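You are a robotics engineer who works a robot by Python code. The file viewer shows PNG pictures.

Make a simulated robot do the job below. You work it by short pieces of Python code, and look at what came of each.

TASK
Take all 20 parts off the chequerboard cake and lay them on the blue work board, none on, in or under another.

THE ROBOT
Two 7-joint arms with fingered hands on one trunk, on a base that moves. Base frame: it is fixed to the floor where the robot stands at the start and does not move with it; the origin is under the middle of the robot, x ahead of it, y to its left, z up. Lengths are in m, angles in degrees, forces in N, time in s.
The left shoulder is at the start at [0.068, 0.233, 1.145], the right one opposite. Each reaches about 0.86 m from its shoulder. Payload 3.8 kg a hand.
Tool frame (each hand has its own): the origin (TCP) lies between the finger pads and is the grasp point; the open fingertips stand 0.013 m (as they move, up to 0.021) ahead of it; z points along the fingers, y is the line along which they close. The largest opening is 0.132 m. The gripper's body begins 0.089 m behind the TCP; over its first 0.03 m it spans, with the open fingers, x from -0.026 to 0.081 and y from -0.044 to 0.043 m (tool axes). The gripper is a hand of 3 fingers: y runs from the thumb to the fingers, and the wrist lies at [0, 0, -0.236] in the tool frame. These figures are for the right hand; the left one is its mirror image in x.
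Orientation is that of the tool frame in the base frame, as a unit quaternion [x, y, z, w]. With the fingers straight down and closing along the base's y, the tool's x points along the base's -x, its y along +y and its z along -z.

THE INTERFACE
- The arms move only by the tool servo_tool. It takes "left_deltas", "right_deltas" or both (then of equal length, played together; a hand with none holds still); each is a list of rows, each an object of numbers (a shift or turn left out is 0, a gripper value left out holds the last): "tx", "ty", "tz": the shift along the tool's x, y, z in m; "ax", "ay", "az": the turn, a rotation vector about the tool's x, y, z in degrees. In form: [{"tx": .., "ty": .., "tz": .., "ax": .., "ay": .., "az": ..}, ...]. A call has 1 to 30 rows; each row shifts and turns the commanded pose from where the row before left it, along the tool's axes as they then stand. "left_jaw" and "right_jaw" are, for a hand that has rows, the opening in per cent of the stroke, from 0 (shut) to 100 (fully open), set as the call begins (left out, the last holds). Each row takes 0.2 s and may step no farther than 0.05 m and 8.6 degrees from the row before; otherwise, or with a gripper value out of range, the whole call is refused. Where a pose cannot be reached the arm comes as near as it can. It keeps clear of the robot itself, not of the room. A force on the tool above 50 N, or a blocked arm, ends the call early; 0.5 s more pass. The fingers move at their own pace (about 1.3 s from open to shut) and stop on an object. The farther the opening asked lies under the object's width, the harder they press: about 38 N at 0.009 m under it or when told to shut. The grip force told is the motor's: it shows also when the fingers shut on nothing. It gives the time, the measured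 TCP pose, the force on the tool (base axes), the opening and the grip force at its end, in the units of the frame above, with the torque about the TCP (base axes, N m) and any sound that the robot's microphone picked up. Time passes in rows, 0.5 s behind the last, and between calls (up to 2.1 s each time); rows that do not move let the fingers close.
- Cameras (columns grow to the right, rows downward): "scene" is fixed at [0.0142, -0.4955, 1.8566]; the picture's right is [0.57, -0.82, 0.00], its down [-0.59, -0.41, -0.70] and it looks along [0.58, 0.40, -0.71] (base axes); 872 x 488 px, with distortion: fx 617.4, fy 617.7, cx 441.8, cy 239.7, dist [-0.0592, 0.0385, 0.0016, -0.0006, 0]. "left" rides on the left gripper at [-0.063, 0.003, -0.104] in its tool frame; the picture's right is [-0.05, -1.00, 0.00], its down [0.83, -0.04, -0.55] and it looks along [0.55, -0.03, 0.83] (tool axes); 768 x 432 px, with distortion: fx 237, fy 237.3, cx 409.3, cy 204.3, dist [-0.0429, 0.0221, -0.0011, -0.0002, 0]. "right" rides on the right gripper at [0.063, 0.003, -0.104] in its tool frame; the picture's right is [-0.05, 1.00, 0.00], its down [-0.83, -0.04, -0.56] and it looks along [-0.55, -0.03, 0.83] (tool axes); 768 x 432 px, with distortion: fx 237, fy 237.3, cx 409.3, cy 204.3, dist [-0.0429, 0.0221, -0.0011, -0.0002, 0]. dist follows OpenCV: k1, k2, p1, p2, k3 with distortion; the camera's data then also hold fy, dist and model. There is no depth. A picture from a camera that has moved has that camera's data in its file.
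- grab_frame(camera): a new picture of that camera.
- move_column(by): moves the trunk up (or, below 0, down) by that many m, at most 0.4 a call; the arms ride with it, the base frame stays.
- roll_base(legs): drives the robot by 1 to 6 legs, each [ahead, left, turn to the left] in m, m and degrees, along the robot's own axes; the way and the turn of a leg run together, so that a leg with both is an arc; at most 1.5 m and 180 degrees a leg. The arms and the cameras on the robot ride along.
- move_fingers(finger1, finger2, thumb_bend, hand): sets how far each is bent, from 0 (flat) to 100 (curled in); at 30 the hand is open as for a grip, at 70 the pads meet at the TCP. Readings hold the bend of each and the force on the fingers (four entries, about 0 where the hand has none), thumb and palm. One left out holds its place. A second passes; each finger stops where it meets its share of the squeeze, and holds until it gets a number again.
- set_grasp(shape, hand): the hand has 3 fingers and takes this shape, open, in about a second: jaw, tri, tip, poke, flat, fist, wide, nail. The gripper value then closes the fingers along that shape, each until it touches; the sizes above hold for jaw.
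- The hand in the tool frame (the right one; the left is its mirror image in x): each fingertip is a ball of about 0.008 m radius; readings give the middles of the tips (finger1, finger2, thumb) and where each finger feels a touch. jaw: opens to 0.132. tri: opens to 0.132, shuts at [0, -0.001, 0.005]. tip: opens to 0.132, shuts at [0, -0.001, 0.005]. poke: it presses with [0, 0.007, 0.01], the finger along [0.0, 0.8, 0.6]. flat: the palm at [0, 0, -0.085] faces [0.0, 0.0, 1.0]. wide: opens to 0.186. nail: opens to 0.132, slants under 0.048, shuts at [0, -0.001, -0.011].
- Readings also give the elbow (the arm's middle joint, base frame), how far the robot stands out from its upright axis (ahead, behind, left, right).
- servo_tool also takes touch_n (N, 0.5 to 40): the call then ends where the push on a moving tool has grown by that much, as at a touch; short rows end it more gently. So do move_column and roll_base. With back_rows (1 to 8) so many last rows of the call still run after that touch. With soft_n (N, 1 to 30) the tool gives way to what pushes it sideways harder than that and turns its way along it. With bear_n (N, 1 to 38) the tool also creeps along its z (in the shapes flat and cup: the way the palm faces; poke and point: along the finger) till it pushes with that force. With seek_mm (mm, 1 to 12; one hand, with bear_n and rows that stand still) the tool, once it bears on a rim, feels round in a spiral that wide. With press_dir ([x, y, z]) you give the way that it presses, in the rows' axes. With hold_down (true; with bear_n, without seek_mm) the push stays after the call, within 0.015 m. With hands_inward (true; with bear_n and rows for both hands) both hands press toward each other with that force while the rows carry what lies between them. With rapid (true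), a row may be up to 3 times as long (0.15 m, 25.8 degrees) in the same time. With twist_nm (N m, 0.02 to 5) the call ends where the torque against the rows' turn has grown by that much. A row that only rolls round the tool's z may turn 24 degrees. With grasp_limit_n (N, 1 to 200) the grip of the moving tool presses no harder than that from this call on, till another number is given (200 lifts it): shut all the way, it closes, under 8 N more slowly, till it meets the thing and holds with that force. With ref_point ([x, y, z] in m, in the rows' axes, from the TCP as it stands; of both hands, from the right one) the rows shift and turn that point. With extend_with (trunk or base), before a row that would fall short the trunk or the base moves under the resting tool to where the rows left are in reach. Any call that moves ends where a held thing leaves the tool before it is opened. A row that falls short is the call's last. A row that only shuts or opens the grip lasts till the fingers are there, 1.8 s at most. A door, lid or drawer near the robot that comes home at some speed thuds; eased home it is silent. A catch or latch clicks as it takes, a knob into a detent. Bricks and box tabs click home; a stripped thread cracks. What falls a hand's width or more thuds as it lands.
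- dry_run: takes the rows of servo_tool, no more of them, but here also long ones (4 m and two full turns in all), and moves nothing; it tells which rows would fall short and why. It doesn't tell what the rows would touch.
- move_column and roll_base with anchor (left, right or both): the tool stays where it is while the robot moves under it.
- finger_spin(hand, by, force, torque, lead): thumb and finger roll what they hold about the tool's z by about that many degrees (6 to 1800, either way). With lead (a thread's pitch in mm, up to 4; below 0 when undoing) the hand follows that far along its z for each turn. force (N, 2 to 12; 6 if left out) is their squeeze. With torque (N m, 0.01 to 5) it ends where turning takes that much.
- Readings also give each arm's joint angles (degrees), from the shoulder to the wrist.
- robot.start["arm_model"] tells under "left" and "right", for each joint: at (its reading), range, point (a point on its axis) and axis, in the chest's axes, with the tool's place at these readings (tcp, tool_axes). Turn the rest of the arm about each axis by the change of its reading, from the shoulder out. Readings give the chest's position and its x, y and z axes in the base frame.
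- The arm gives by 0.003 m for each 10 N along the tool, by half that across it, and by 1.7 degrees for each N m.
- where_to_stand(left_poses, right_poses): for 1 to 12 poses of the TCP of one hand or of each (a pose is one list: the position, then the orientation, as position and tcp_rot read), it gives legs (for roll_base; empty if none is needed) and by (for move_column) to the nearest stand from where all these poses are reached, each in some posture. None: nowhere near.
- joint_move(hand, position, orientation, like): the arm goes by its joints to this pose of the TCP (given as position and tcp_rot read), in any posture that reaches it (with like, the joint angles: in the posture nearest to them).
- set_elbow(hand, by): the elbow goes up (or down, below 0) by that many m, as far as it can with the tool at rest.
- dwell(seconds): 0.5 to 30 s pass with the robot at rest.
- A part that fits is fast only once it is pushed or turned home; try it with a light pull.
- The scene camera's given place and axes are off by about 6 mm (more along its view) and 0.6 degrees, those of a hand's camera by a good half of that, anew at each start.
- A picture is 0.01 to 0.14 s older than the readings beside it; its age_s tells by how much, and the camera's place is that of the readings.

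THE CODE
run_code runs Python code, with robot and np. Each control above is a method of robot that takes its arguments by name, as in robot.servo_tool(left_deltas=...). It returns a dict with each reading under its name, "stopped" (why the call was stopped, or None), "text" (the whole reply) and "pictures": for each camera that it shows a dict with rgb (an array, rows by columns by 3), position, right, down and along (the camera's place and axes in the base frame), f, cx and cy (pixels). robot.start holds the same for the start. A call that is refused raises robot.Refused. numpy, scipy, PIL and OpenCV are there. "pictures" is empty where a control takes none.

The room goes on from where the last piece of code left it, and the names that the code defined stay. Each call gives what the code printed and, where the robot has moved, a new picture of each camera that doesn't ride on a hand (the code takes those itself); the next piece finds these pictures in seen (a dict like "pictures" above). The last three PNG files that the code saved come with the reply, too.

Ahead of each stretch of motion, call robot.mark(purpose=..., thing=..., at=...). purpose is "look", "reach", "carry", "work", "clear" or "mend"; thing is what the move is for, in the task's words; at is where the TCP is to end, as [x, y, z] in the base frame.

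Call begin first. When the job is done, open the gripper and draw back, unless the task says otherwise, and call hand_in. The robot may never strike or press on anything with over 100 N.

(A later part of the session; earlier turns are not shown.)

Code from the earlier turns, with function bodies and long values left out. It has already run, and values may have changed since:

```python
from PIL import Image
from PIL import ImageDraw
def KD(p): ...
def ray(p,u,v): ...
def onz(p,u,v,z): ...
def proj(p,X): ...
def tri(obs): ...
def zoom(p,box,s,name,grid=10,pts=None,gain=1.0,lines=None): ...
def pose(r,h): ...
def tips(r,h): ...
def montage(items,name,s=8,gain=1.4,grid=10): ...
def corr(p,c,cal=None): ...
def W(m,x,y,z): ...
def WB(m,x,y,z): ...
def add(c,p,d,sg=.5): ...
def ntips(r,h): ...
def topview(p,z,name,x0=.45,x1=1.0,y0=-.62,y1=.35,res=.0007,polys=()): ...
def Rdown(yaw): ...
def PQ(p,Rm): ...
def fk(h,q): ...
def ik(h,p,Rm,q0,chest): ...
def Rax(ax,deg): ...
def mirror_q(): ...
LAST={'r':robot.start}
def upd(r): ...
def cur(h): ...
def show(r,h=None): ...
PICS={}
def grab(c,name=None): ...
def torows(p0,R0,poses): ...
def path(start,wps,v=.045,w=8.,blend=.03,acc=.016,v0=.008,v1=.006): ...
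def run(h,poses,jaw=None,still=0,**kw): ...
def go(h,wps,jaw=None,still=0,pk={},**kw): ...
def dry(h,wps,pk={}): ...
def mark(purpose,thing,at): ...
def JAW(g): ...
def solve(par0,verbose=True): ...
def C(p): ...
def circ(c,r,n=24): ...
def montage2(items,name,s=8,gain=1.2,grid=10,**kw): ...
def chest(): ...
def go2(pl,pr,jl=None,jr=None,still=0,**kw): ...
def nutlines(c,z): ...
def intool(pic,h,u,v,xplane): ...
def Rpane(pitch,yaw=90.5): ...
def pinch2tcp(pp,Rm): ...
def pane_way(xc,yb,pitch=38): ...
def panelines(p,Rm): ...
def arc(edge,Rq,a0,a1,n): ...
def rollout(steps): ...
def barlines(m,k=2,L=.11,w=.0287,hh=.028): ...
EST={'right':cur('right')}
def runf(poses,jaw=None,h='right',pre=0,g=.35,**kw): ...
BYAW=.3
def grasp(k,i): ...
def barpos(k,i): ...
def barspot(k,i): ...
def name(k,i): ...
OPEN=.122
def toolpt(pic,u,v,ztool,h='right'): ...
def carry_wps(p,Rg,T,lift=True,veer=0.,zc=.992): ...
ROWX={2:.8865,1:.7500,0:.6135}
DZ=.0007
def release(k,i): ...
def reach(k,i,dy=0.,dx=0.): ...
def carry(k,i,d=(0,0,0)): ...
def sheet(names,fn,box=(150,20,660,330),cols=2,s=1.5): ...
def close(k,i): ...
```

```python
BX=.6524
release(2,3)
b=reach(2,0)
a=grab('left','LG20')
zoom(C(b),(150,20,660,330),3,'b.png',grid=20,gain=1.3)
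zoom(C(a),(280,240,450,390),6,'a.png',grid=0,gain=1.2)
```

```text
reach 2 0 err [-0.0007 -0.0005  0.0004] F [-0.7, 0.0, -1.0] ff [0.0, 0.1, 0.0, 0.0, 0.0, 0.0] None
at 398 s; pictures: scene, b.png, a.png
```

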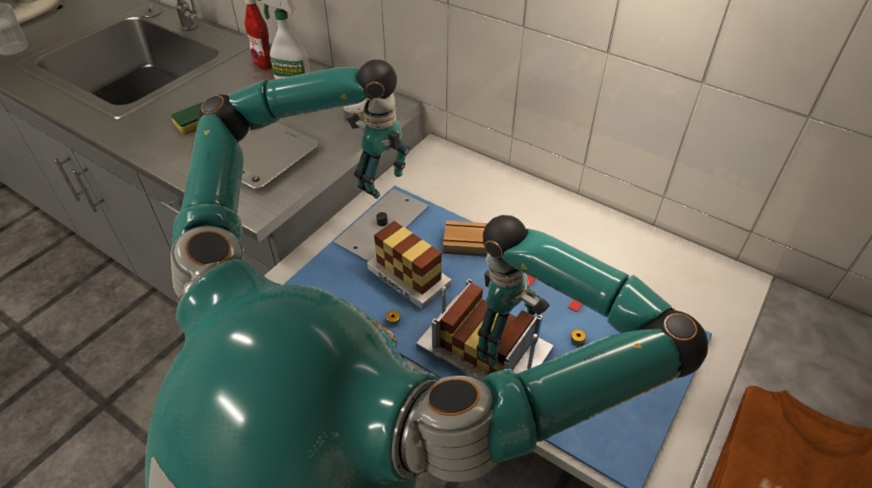

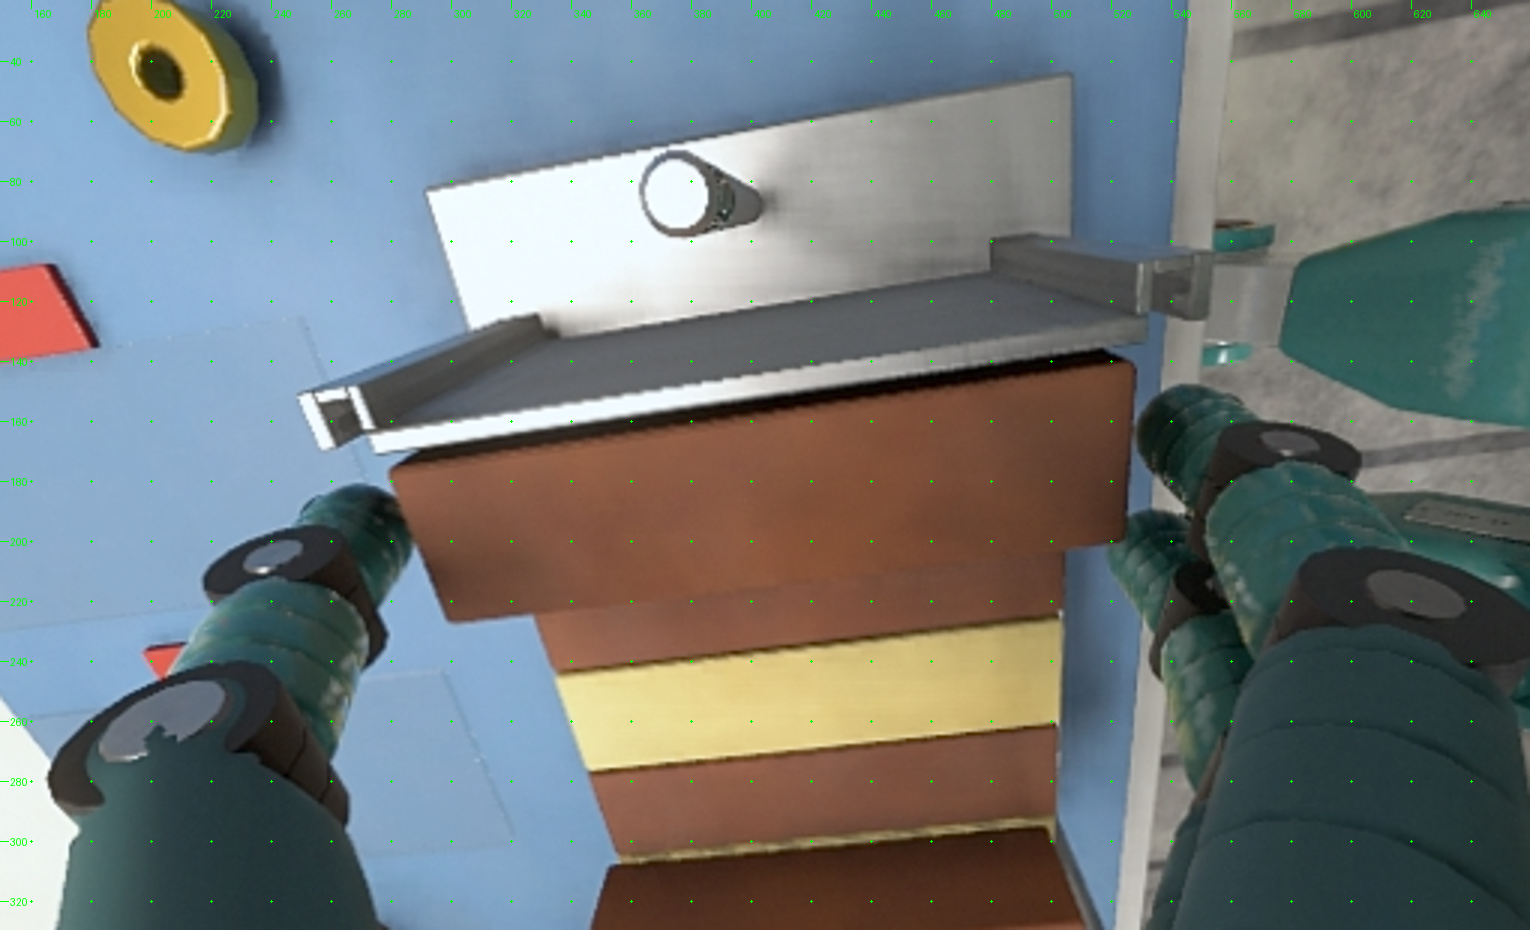

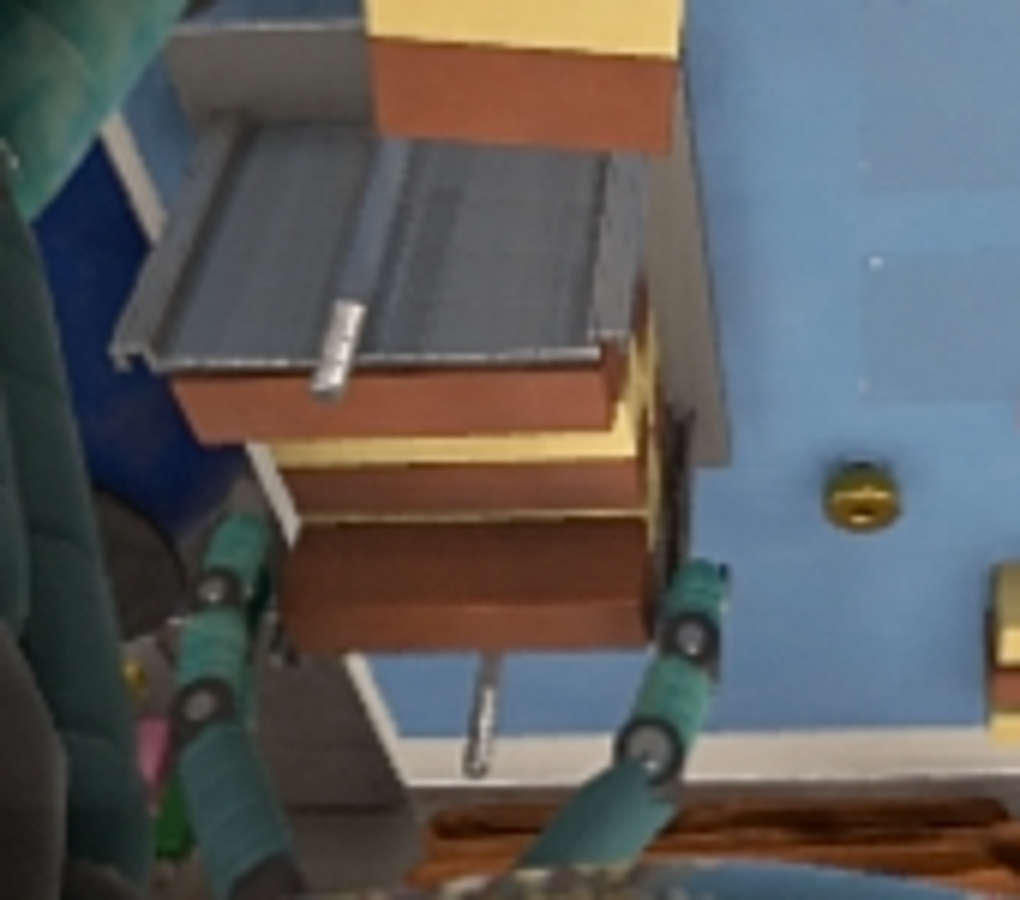

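```python
try: close(2,0)
except AssertionError: print('check')
print(LAST['r']['right_gripper_force'],LAST['r'].get('right_touch'))
b=grab('right','H20b')
zoom(C(b),(150,20,660,330),3,'b.png',grid=20,gain=1.3)
```

```text
close gap 0.1001 ff [2.6, 0.0, 0.1, 0.0, 2.4, 0.1] F [-0.7, 0.5, 0.2] [[0.0112, 0.0607, 0.0046], [-0.0115, 0.054, 0.0061], [-0.0005, -0.0625, 0.0043]]
check
1.4 [[0.0104, 0.0547, 0.0054], None, [0.0011, -0.0542, 0.0013]]
at 400 s; pictures: scene, b.png
```

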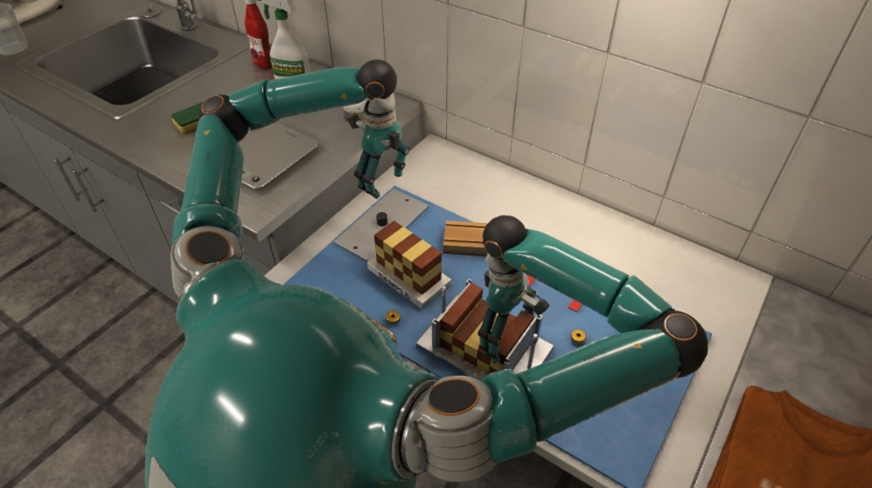

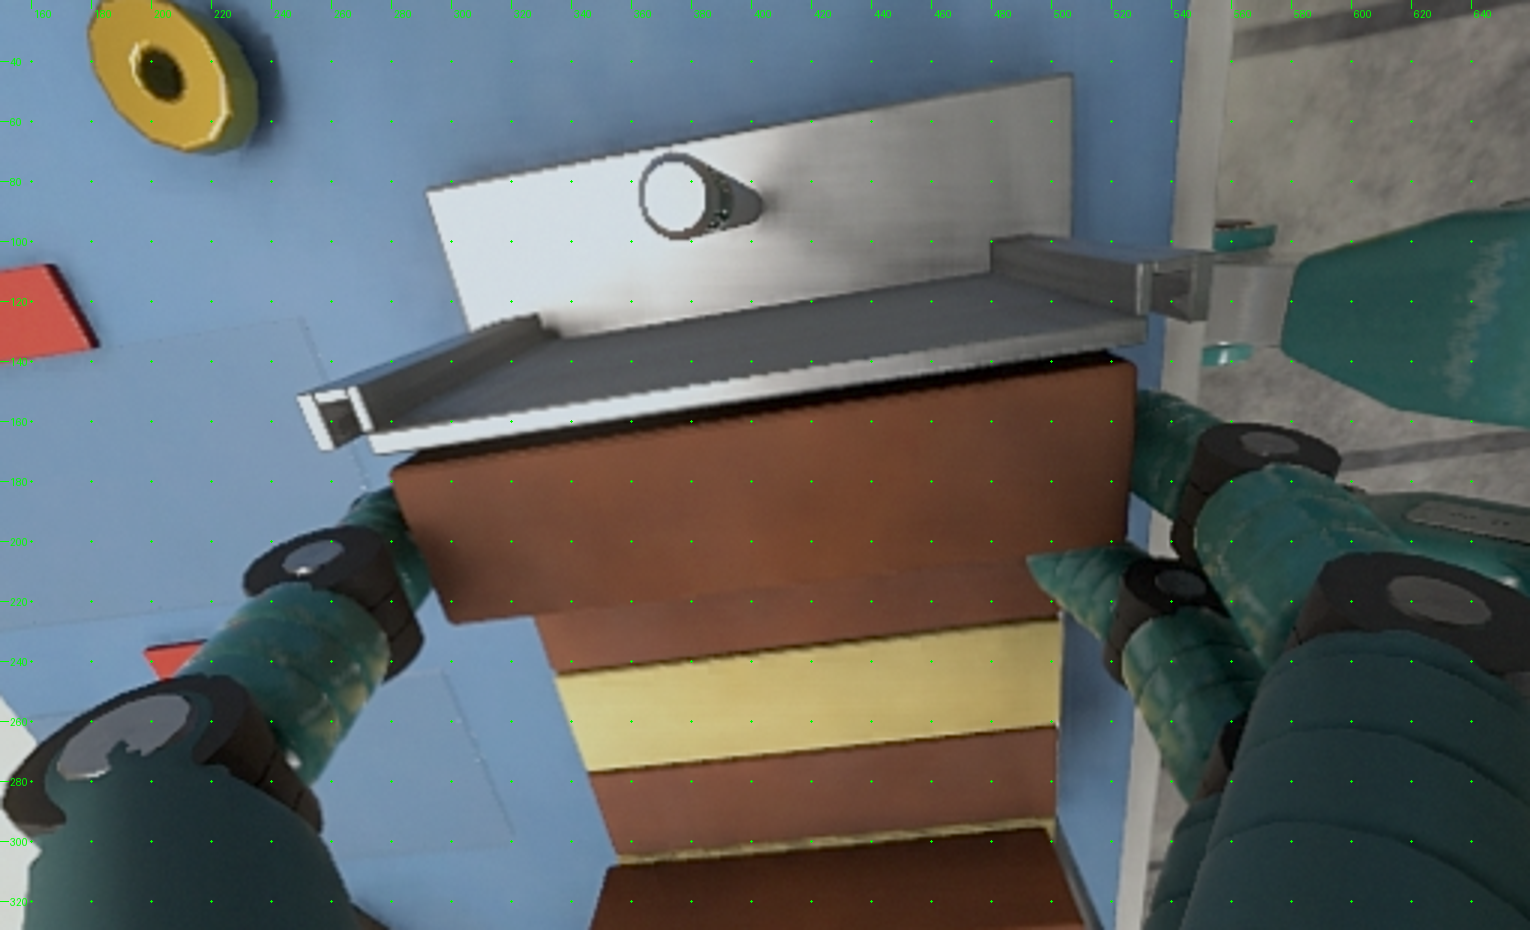

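```python
r=runf([],JAW(.093),pre=2,grasp_limit_n=14)
print('gap',r['right_finger_gap'],'ff',r['right_finger forces'],r['right_gripper_force'],r['right_fingertips'],r['right_touch'])
grab('right','H20c')
if r['right_finger forces'][4]>3.5:
    carry(2,0)
    sheet(['H20c','T20'],'b.png')
else: sheet(['H20c'],'b.png')
```

```text
gap 0.0914 ff [8.6, 0.1, 0.1, 0.0, 8.3, 0.1] 4.9 [[0.0125, 0.0626, 0.0043], [-0.0117, 0.0428, 0.0068], [0.0009, -0.059, 0.0045]] [[0.011, 0.0581, 0.0037], None, [0.0012, -0.0526, 0.0003]]
carry 2 0 err [-0.0005 -0.0014 -0.0012] F [0.3, 0.0, -0.4] gap 0.0913 ff [10.7, 0.0, 0.1, 0.1, 10.5, 0.1] None [] 404.3
at 404 s; pictures: scene, b.png
```

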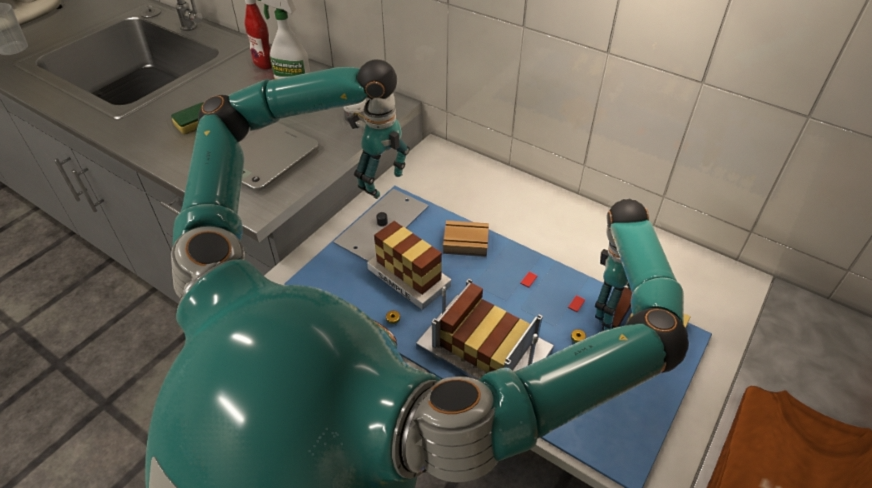

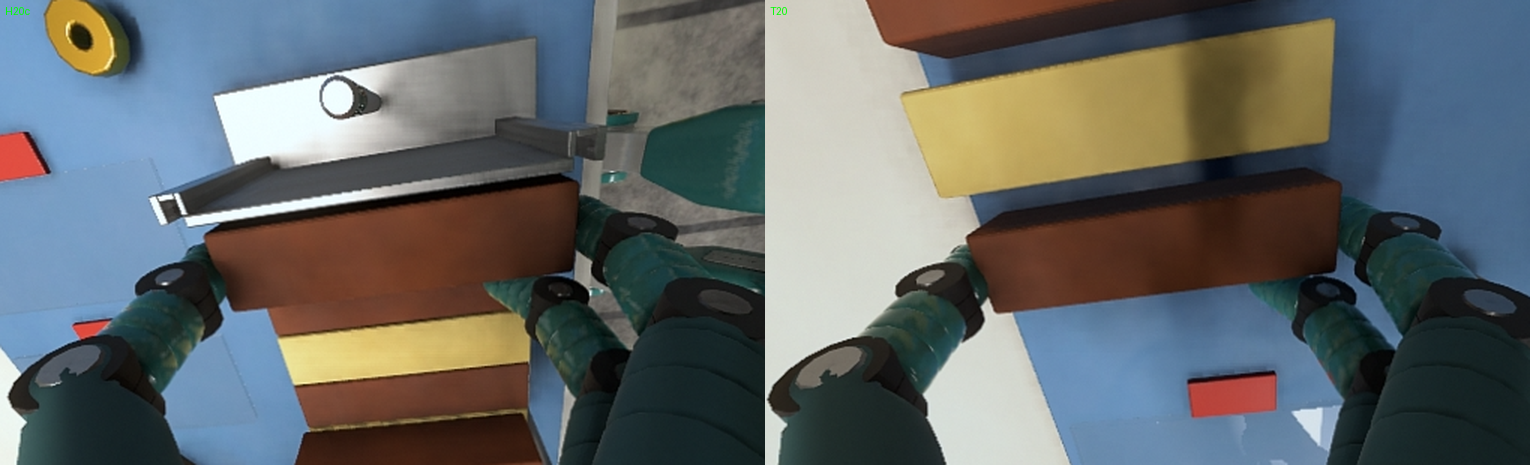

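```python
OPEN=.120;ROWX[1]=.749;ROWX[0]=.6115
def close(k,i):
    inner=i in(1,2,3)
    r=runf([],JAW(.100 if inner else .095),pre=3,grasp_limit_n=14)
    print('close gap',r['right_finger_gap'],'ff',r['right_finger forces'],'F',r['right_force'],r['right_fingertips'])
    grab('right','H%d%d'%(k,i))
    ff=r['right_finger forces'];ft=np.array(r['right_fingertips']);j=1 if i==4 else 0
    span=max(ft[:2,1])-ft[2,1]-.016
    assert .102<span<.113 and ff[4]>3 and (inner or ff[j]>3)
release(2,0)
reach(2,4,dx=-.001);close(2,4)
Rg,off=grasp(2,4);w_,bl=carry_wps(EST['right'][0],Rg,barspot(2,4)+off+[0,0,DZ],veer=-.004)
dry('right',w_,dict(blend=bl,acc=.012,v0=.005,v1=.003))
sheet(['G24','H24'],'b.png')
```

```text
reach 2 4 err [-0.0016  0.0011 -0.0015] F [0.5, -0.1, -0.6] ff [0.1, 0.0, 0.0, 0.0, 0.1, 0.0] None
close gap 0.0923 ff [0.1, 11.2, 0.0, 0.1, 11.2, 0.0] F [-0.4, -0.6, -0.6] [[0.0116, 0.0441, 0.0062], [-0.0126, 0.0643, 0.0045], [0.0003, -0.0564, 0.005]]
18 every row is in reach
right fingertips at the last pose, as now bent (base frame): [[0.847, -0.535, 0.841], [0.825, -0.514, 0.846], [0.946, -0.513, 0.844]]
at 410 s; pictures: scene, b.png
```

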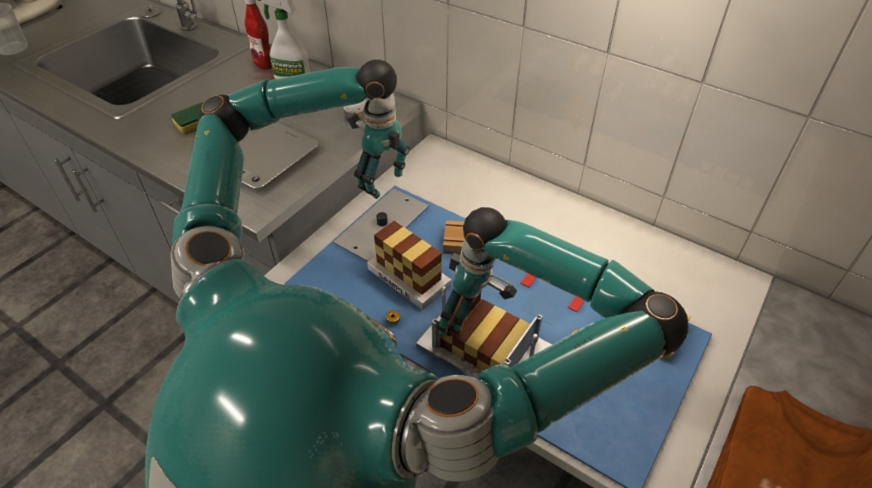

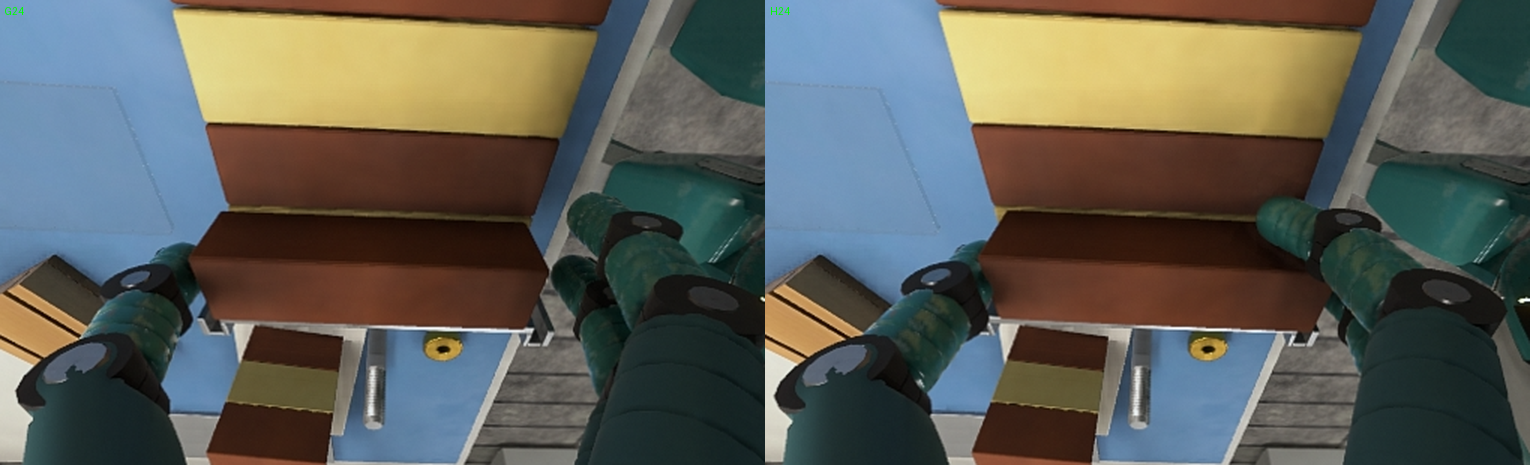

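```python
carry(2,4,d=(.003,0,0));release(2,4)
b=reach(1,2)
s=grab('scene','S30')
sheet(['T24','G12'],'b.png')
topview(C(s),.857,'a.png',x0=.53,x1=.97,y0=-.56,y1=-.25,res=.0004)
```

```text
carry 2 4 err [ 0.0004 -0.      0.0029] F [0.3, 0.5, -0.7] gap 0.0949 ff [0.1, 7.1, 0.0, 0.0, 6.9, 0.1] None [] 414.5
reach 1 2 err [ 0.0011 -0.0013  0.0012] F [0.0, -0.6, 0.0] ff [0.0, 0.0, 0.0, 0.0, 0.0, 0.1] None
at 420 s; pictures: scene, b.png, a.png
```

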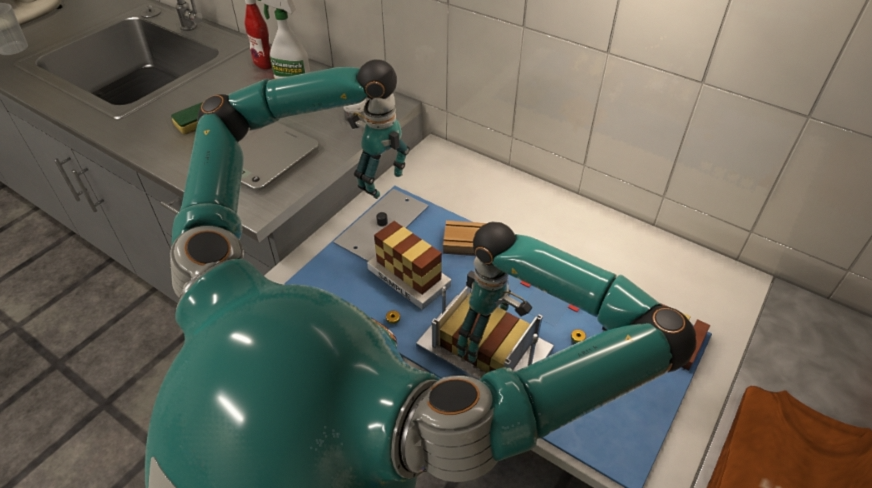

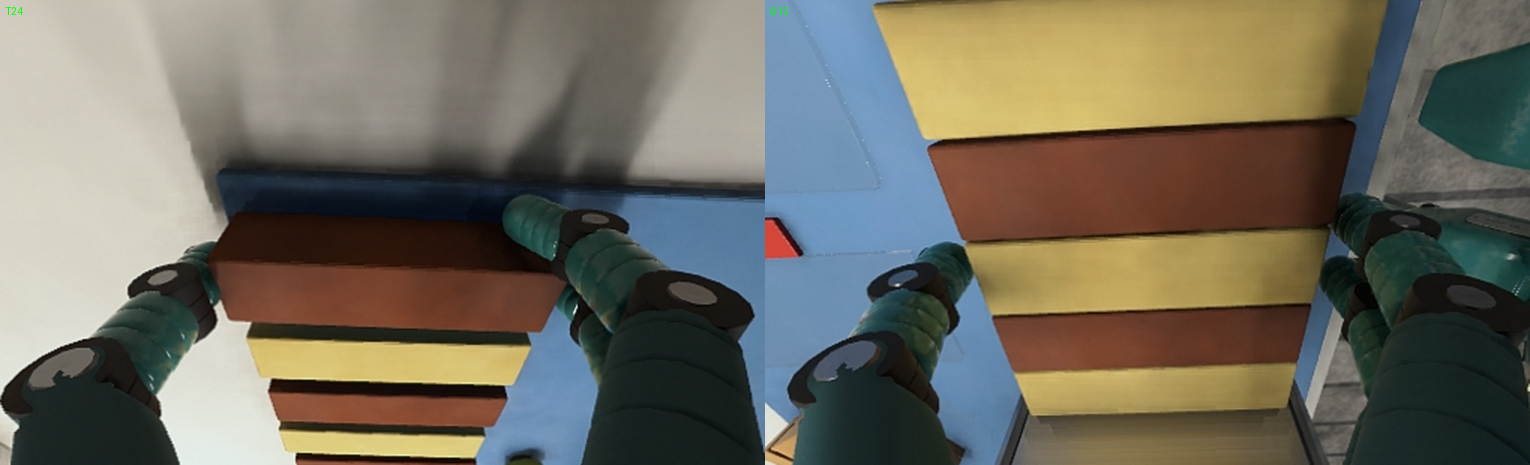

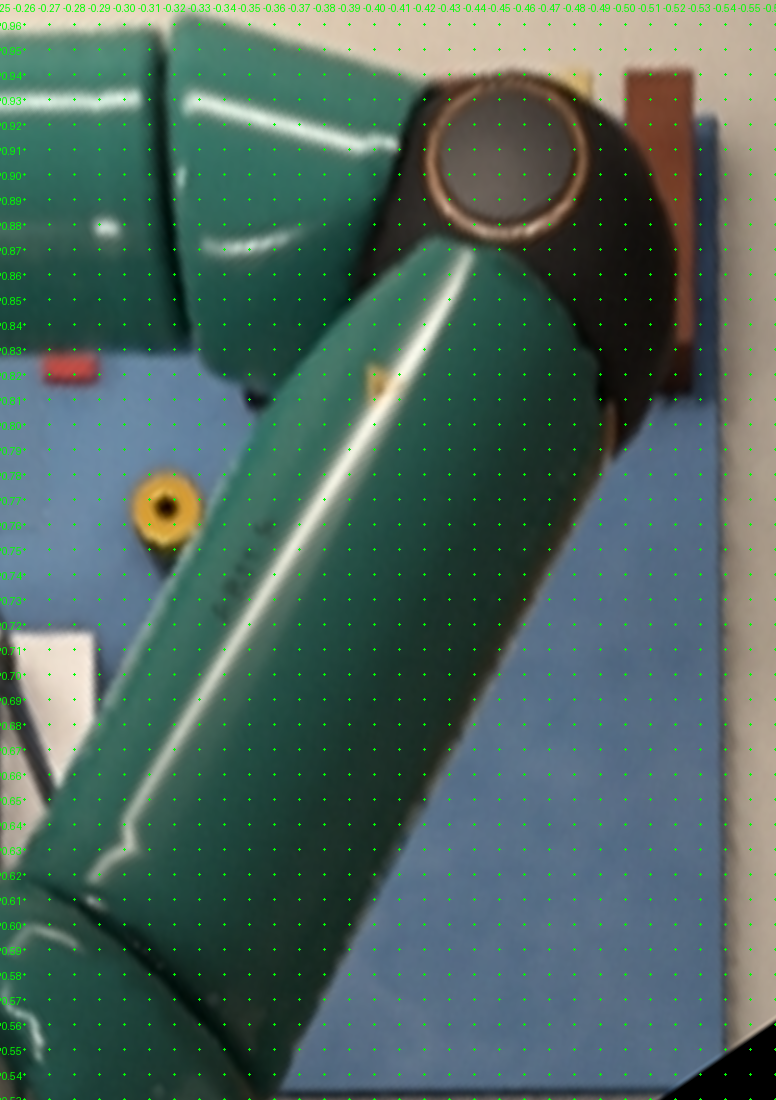

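```python
close(1,2);carry(1,2);r=release(1,2);print(r['right_finger forces']);grab('right','O12')
reach(1,1);close(1,1);carry(1,1);r=release(1,1);print(r['right_finger forces'])
reach(1,3);close(1,3);carry(1,3)
sheet(['O12','G11','T11','G13','T13'],'b.png',box=(100,20,660,330),s=1.35)
```

```text
close gap 0.105 ff [6.9, 6.3, 0.0, 0.0, 13.1, 0.0] F [0.2, -0.1, -0.1] [[0.0119, 0.0605, 0.0053], [-0.0125, 0.0598, 0.0055], [-0.0002, -0.0622, 0.0043]]
carry 1 2 err [ 0.0005 -0.0014 -0.0003] F [0.4, -0.4, -0.1] gap 0.1045 ff [6.9, 6.3, 0.0, 0.0, 13.1, 0.0] None [] 424.2
[0.0, 0.1, 0.0, 0.0, 0.0, 0.0]
reach 1 1 err [-0.0012  0.0016 -0.0011] F [0.0, -0.1, -1.3] ff [0.1, 0.1, 0.0, 0.0, 0.1, 0.0] None
close gap 0.1052 ff [7.0, 7.0, 0.0, 0.0, 14.0, 0.0] F [0.0, 0.0, 1.0] [[0.0115, 0.0591, 0.0055], [-0.0125, 0.0592, 0.0058], [-0.0006, -0.0631, 0.0052]]
carry 1 1 err [-0.0016  0.002  -0.002 ] F [-0.1, -0.1, 0.9] gap 0.1052 ff [7.0, 7.0, 0.0, 0.0, 13.6, 0.0] None [] 433.3
[0.0, 0.0, 0.1, 0.0, 0.0, 0.0]
reach 1 3 err [ 0.002  -0.0001  0.0006] F [0.3, -0.5, -0.2] ff [0.0, 0.1, 0.0, 0.0, 0.1, 0.0] None
close gap 0.1057 ff [6.5, 6.5, 0.1, 0.1, 13.1, 0.0] F [0.1, 0.4, -0.1] [[0.0123, 0.0599, 0.0066], [-0.0125, 0.0604, 0.0054], [0.0, -0.0619, 0.005]]
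carry 1 3 err [-0.0007  0.0014  0.0005] F [0.0, -0.5, 1.1] gap 0.1052 ff [6.4, 6.5, 0.0, 0.1, 12.8, 0.0] None [] 442.6
at 443 s; pictures: scene, b.png
```

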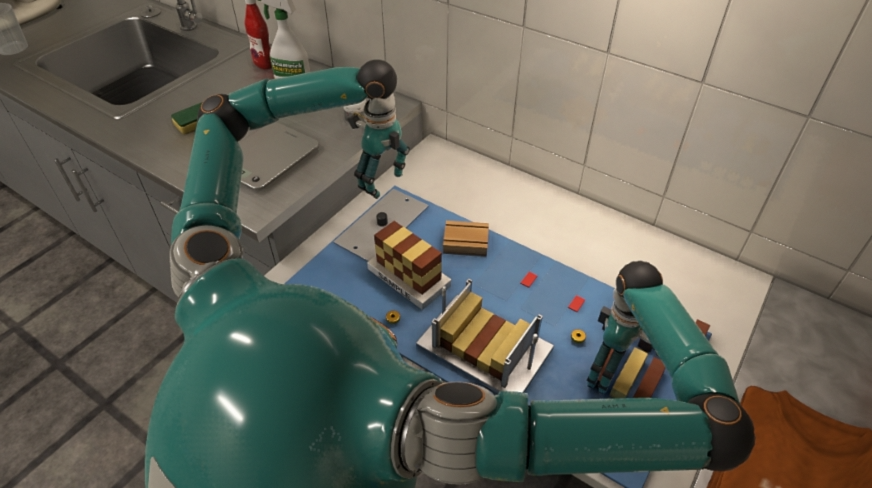

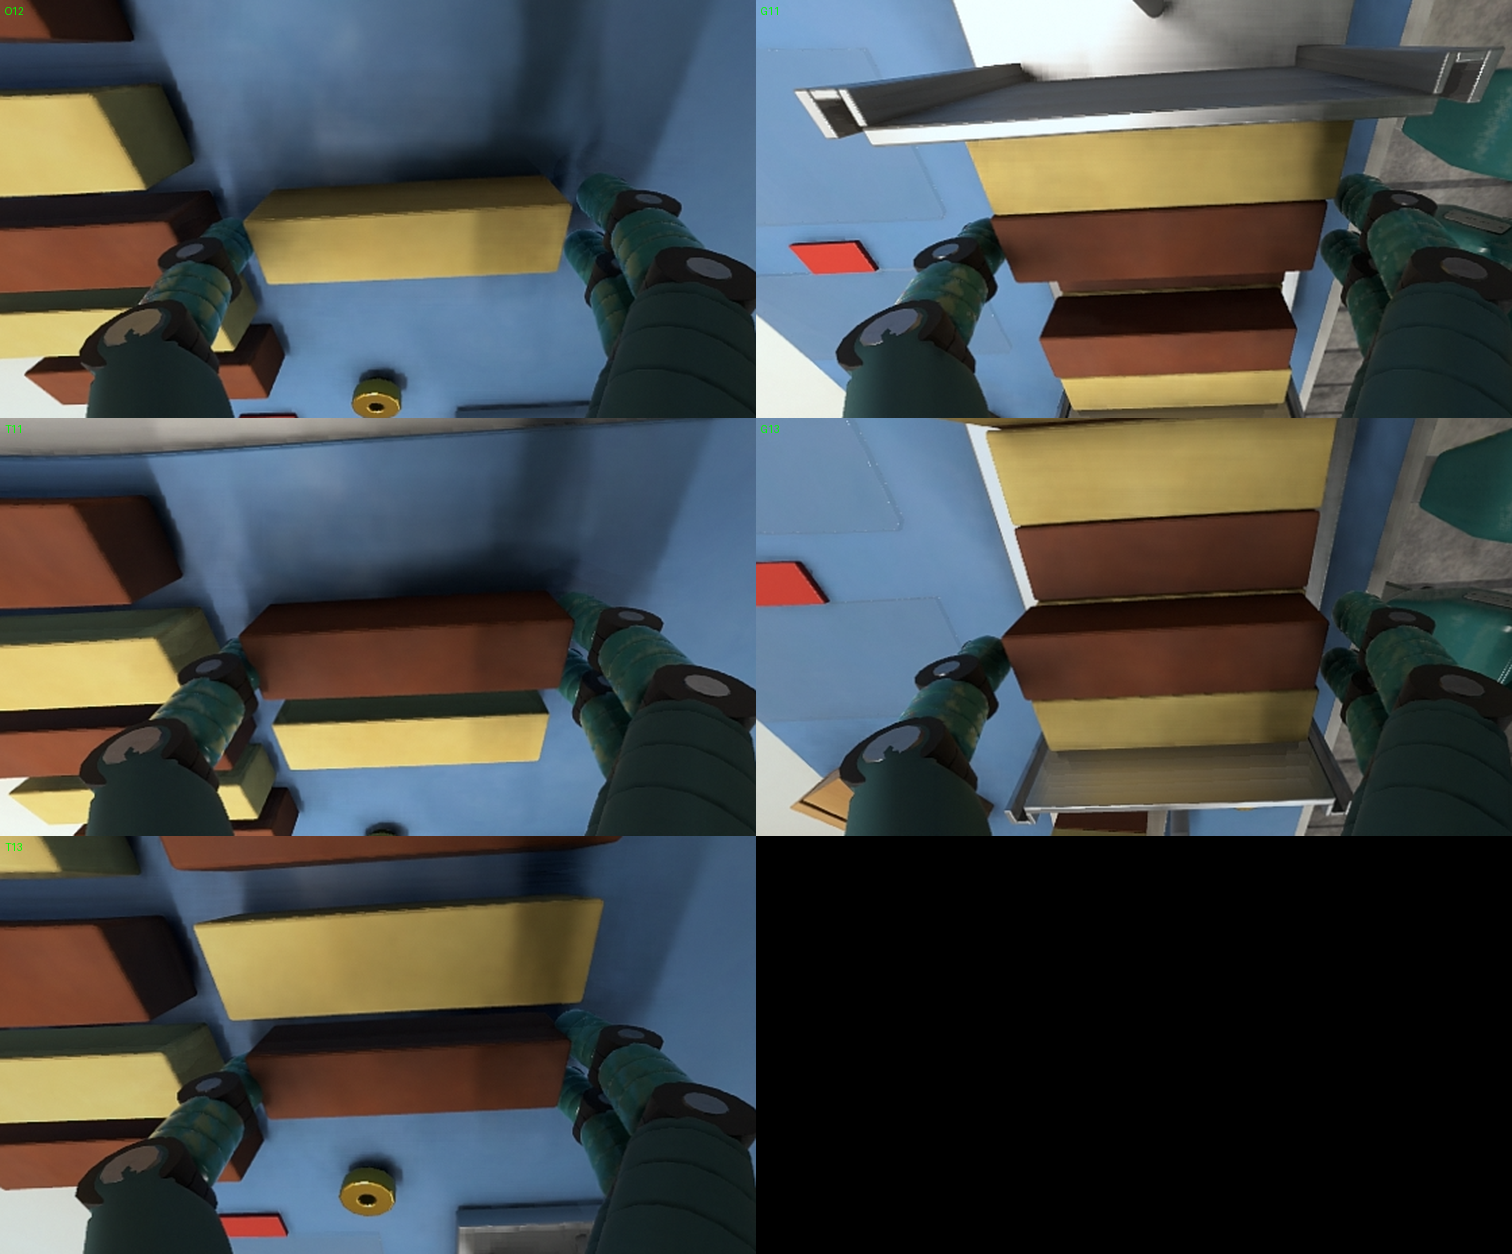

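```python
release(1,3)
reach(1,0,dx=.0015);close(1,0);carry(1,0,d=(.001,0,0));r=release(1,0);print(r['right_finger forces'])
reach(1,4,dx=.002);close(1,4);carry(1,4,d=(.002,0,0))
sheet(['G10','H10','T10','G14','H14','T14'],'b.png',box=(100,20,660,330),s=1.35)
```

```text
reach 1 0 err [ 0.0006 -0.0007  0.0015] F [0.1, 0.3, 0.6] ff [0.0, 0.1, 0.0, 0.0, 0.0, 0.0] None
close gap 0.0927 ff [11.9, 0.0, 0.0, 0.0, 11.8, 0.1] F [-0.2, 0.4, -0.6] [[0.0121, 0.0643, 0.0034], [-0.0115, 0.0445, 0.0054], [0.0004, -0.057, 0.0038]]
carry 1 0 err [-0.0006 -0.0004 -0.0003] F [0.3, 0.2, -0.3] gap 0.0984 ff [5.8, 0.0, 0.0, 0.1, 6.0, 0.0] None [] 451.2
[0.0, 0.0, 0.1, 0.1, 0.1, 0.0]
reach 1 4 err [ 0.0012  0.0001 -0.    ] F [-0.7, -0.4, -0.3] ff [0.0, 0.1, 0.0, 0.1, 0.0, 0.1] None
close gap 0.0964 ff [1.1, 11.5, 0.0, 0.0, 12.4, 0.0] F [0.2, 0.5, 0.9] [[0.0118, 0.0469, 0.0069], [-0.0124, 0.0624, 0.0047], [-0.0001, -0.0577, 0.004]]
carry 1 4 err [-0.0004 -0.0009  0.0004] F [0.3, -0.3, 0.6] gap 0.0964 ff [0.3, 6.8, 0.1, 0.1, 7.1, 0.0] None [] 461.6
at 462 s; pictures: scene, b.png
```

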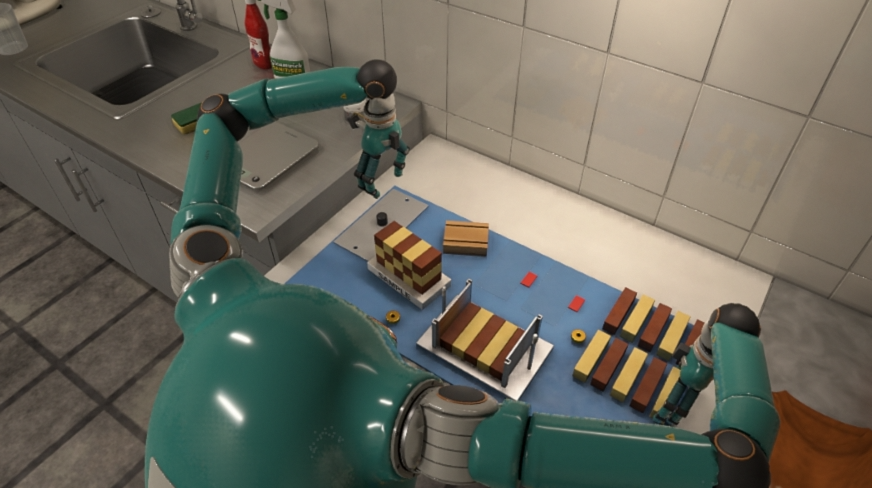

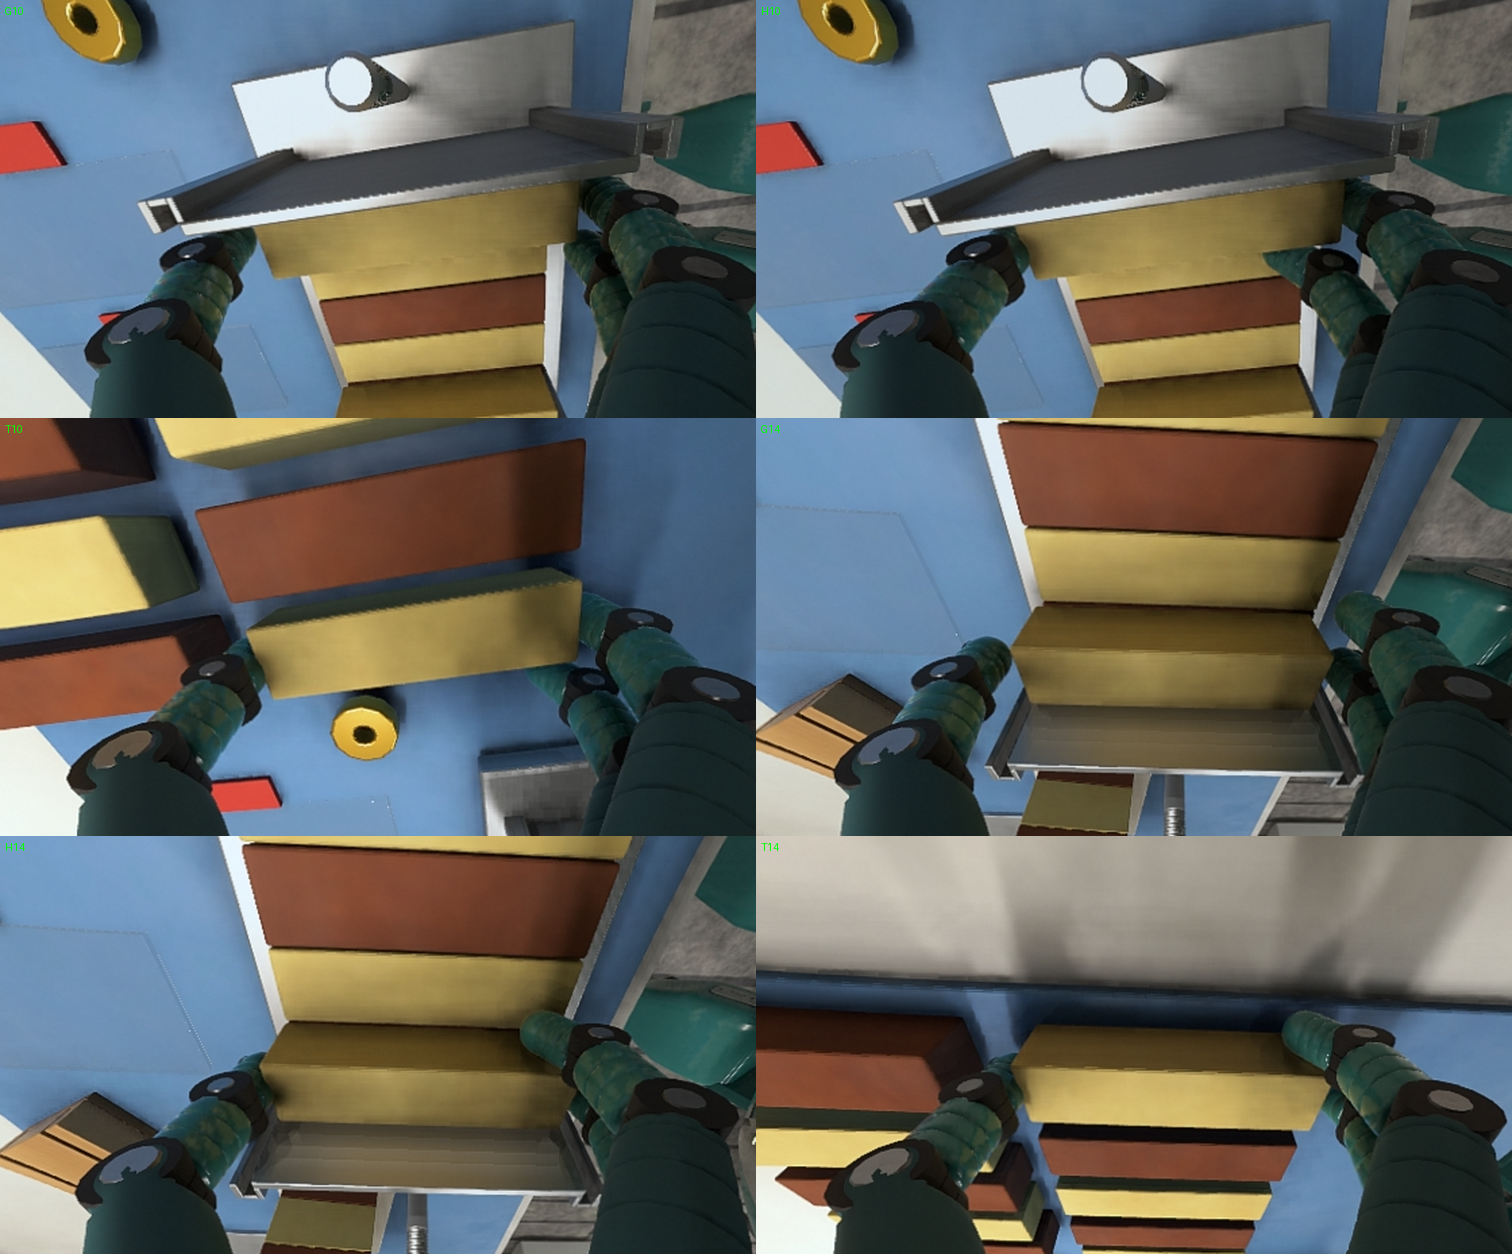

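```python
def grasp(k,i):
    side={0:1,4:-1}.get(i,0);lean={0:-8,4:8}.get(i,-7 if (i==1 and k==0) else 0)
    Rg=Rax([0,0,1],BYAW)@Rax([1,0,0],lean)@Rdown(180)@Rax([0,0,1],5.6*side)
    return Rg,np.array([0,0,.003 if k==0 else .002])-Rg@np.array([.006*side,-.0005,.0045])
def drycarry(k,i):
    Rg,off=grasp(k,i);w_,bl=carry_wps(EST['right'][0],Rg,barspot(k,i)+off+[0,0,DZ])
    rows=torows(*EST['right'],path(EST['right'],w_,blend=bl,acc=.012,v0=.005,v1=.003))
    t=robot.dry_run(right_deltas=rows)['text'];print(t.split('\n')[0]);assert t.startswith('every row is in reach')
release(1,4)
reach(0,2);close(0,2);drycarry(0,2);carry(0,2);show(LAST['r'],'right');print(LAST['r']['right_elbow'])
sheet(['G02','H02','T02'],'b.png',box=(100,20,660,330),s=1.35)
```

```text
reach 0 2 err [ 0.001   0.0005 -0.0022] F [-0.1, 0.0, 0.1] ff [0.0, 0.1, 0.0, 0.0, 0.1, 0.0] None
close gap 0.104 ff [6.6, 6.7, 0.1, 0.0, 13.0, 0.0] F [-0.3, -0.1, 0.3] [[0.0116, 0.0599, 0.0064], [-0.0124, 0.0588, 0.0053], [0.0005, -0.0619, 0.004]]
every row is in reach
carry 0 2 err [ 0.0001 -0.0002  0.001 ] F [-0.3, -0.6, -0.6] gap 0.1039 ff [6.3, 6.6, 0.1, 0.0, 12.9, 0.0] None [] 471.1
right p [ 0.6111 -0.4352  0.852 ] z [ 0.    -0.003 -1.   ] yaw -179.7 F [-0.3, -0.6, -0.6] gap 0.1039 grip 13.8 ff [6.3, 6.6, 0.1, 0.0, 12.9, 0.0] q [71.3, 106.5, -67.3, 132.6, -89.8, 66.9, 46.6]
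   None ['time: 471.1', "right joints allow a turn about the tool's z of: [120.0, -210.0]"]
[0.4023, -0.6147, 1.205]
at 471 s; pictures: scene, b.png
```

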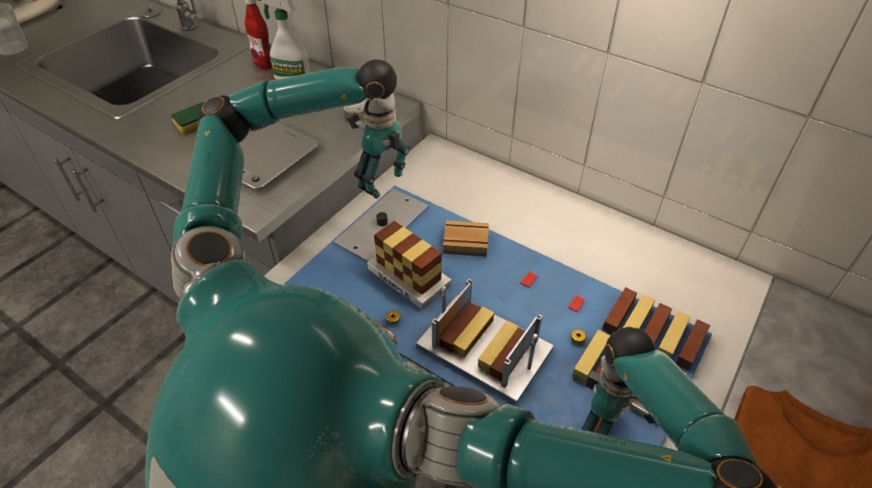

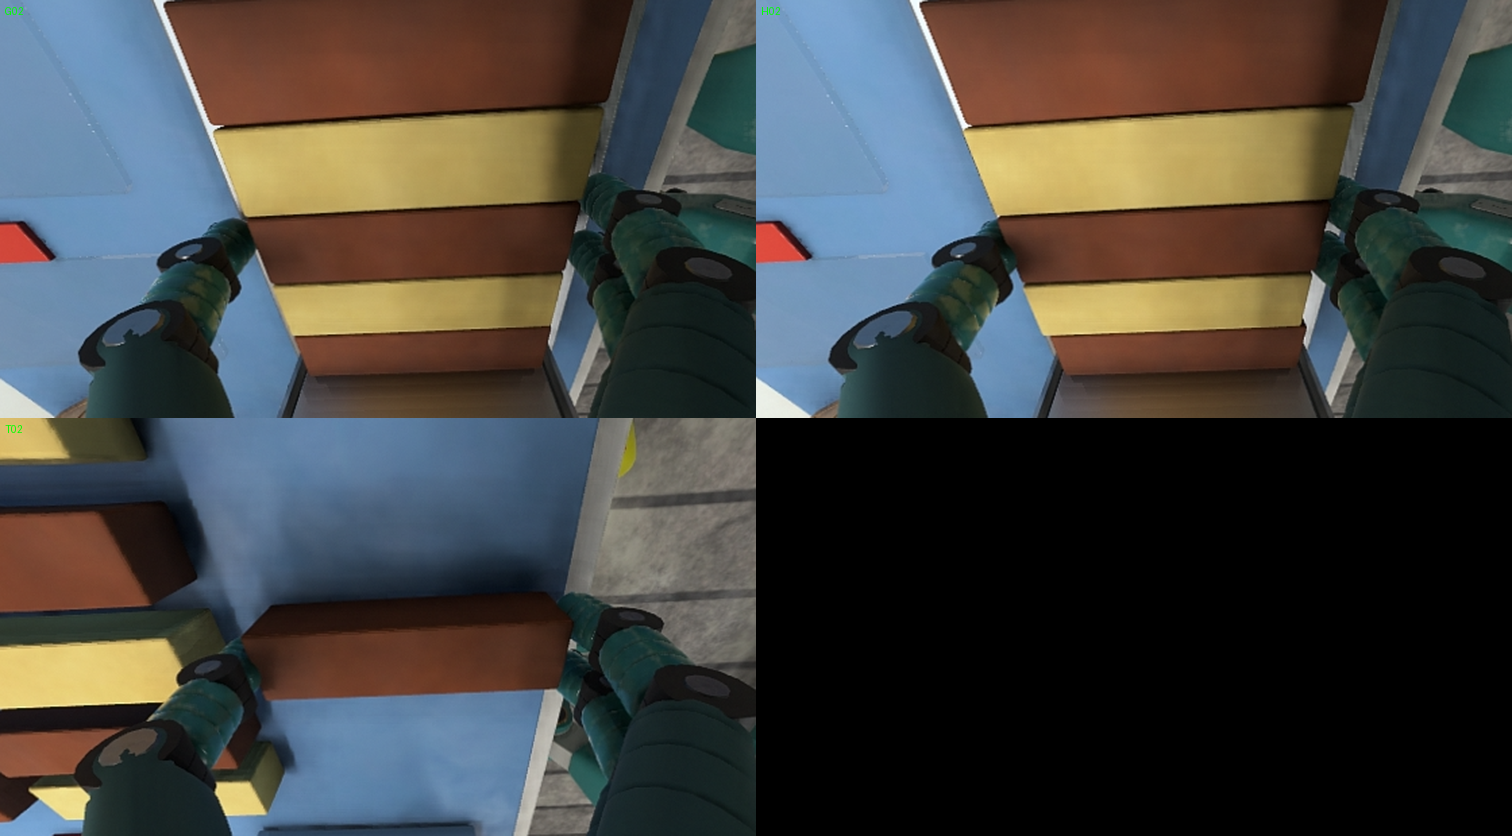

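```python
release(0,2)
reach(0,1);close(0,1);drycarry(0,1);carry(0,1);show(LAST['r'],'right');release(0,1)
reach(0,3);close(0,3);drycarry(0,3);carry(0,3);show(LAST['r'],'right')
sheet(['G01','T01','G03','T03'],'b.png',box=(100,20,660,330),s=1.35)
```

```text
reach 0 1 err [-0.0002  0.0003  0.0007] F [-0.1, 0.4, -0.3] ff [0.0, 0.0, 0.0, 0.0, 0.0, 0.0] None
close gap 0.1065 ff [6.2, 6.4, 0.0, 0.0, 12.7, 0.0] F [0.4, 0.1, 0.5] [[0.0122, 0.0591, 0.0063], [-0.0123, 0.0607, 0.006], [0.0001, -0.0628, 0.0043]]
every row is in reach
carry 0 1 err [ 0.0024  0.0002 -0.0003] F [-0.4, -0.3, 0.5] gap 0.1057 ff [6.1, 6.3, 0.0, 0.1, 12.7, 0.0] None [] 480.3
right p [ 0.6137 -0.4733  0.8507] z [ 0.002 -0.12  -0.993] yaw -179.7 F [-0.4, -0.3, 0.5] gap 0.1057 grip 13.9 ff [6.1, 6.3, 0.0, 0.1, 12.7, 0.0] q [75.8, 107.7, -73.1, 131.8, -94.7, 70.5, 46.4]
   None ['time: 480.3', "right joints allow a turn about the tool's z of: [120.0, -210.0]"]
reach 0 3 err [ 0.0009 -0.0006 -0.0016] F [-0.4, 0.0, 0.0] ff [0.0, 0.1, 0.0, 0.0, 0.1, 0.0] None
close gap 0.1086 ff [5.1, 6.3, 0.0, 0.0, 11.5, 0.0] F [-0.4, 0.0, -0.3] [[0.012, 0.0601, 0.0061], [-0.0119, 0.0605, 0.0057], [0.0003, -0.0601, 0.0054]]
every row is in reach
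carry 0 3 err [-0.0007  0.0005  0.0003] F [0.3, 0.0, -0.4] gap 0.1084 ff [5.2, 6.3, 0.0, 0.0, 11.2, 0.0] None [] 489.7
right p [ 0.6099 -0.3955  0.8513] z [-0.003 -0.    -1.   ] yaw -179.7 F [0.3, 0.0, -0.4] gap 0.1084 grip 13.7 ff [5.2, 6.3, 0.0, 0.0, 11.2, 0.0] q [72.2, 99.9, -66.0, 135.5, -92.9, 71.0, 55.9]
   None ['time: 489.7', "right joints allow a turn about the tool's z of: [110.0, -220.0]"]
at 490 s; pictures: scene, b.png
```

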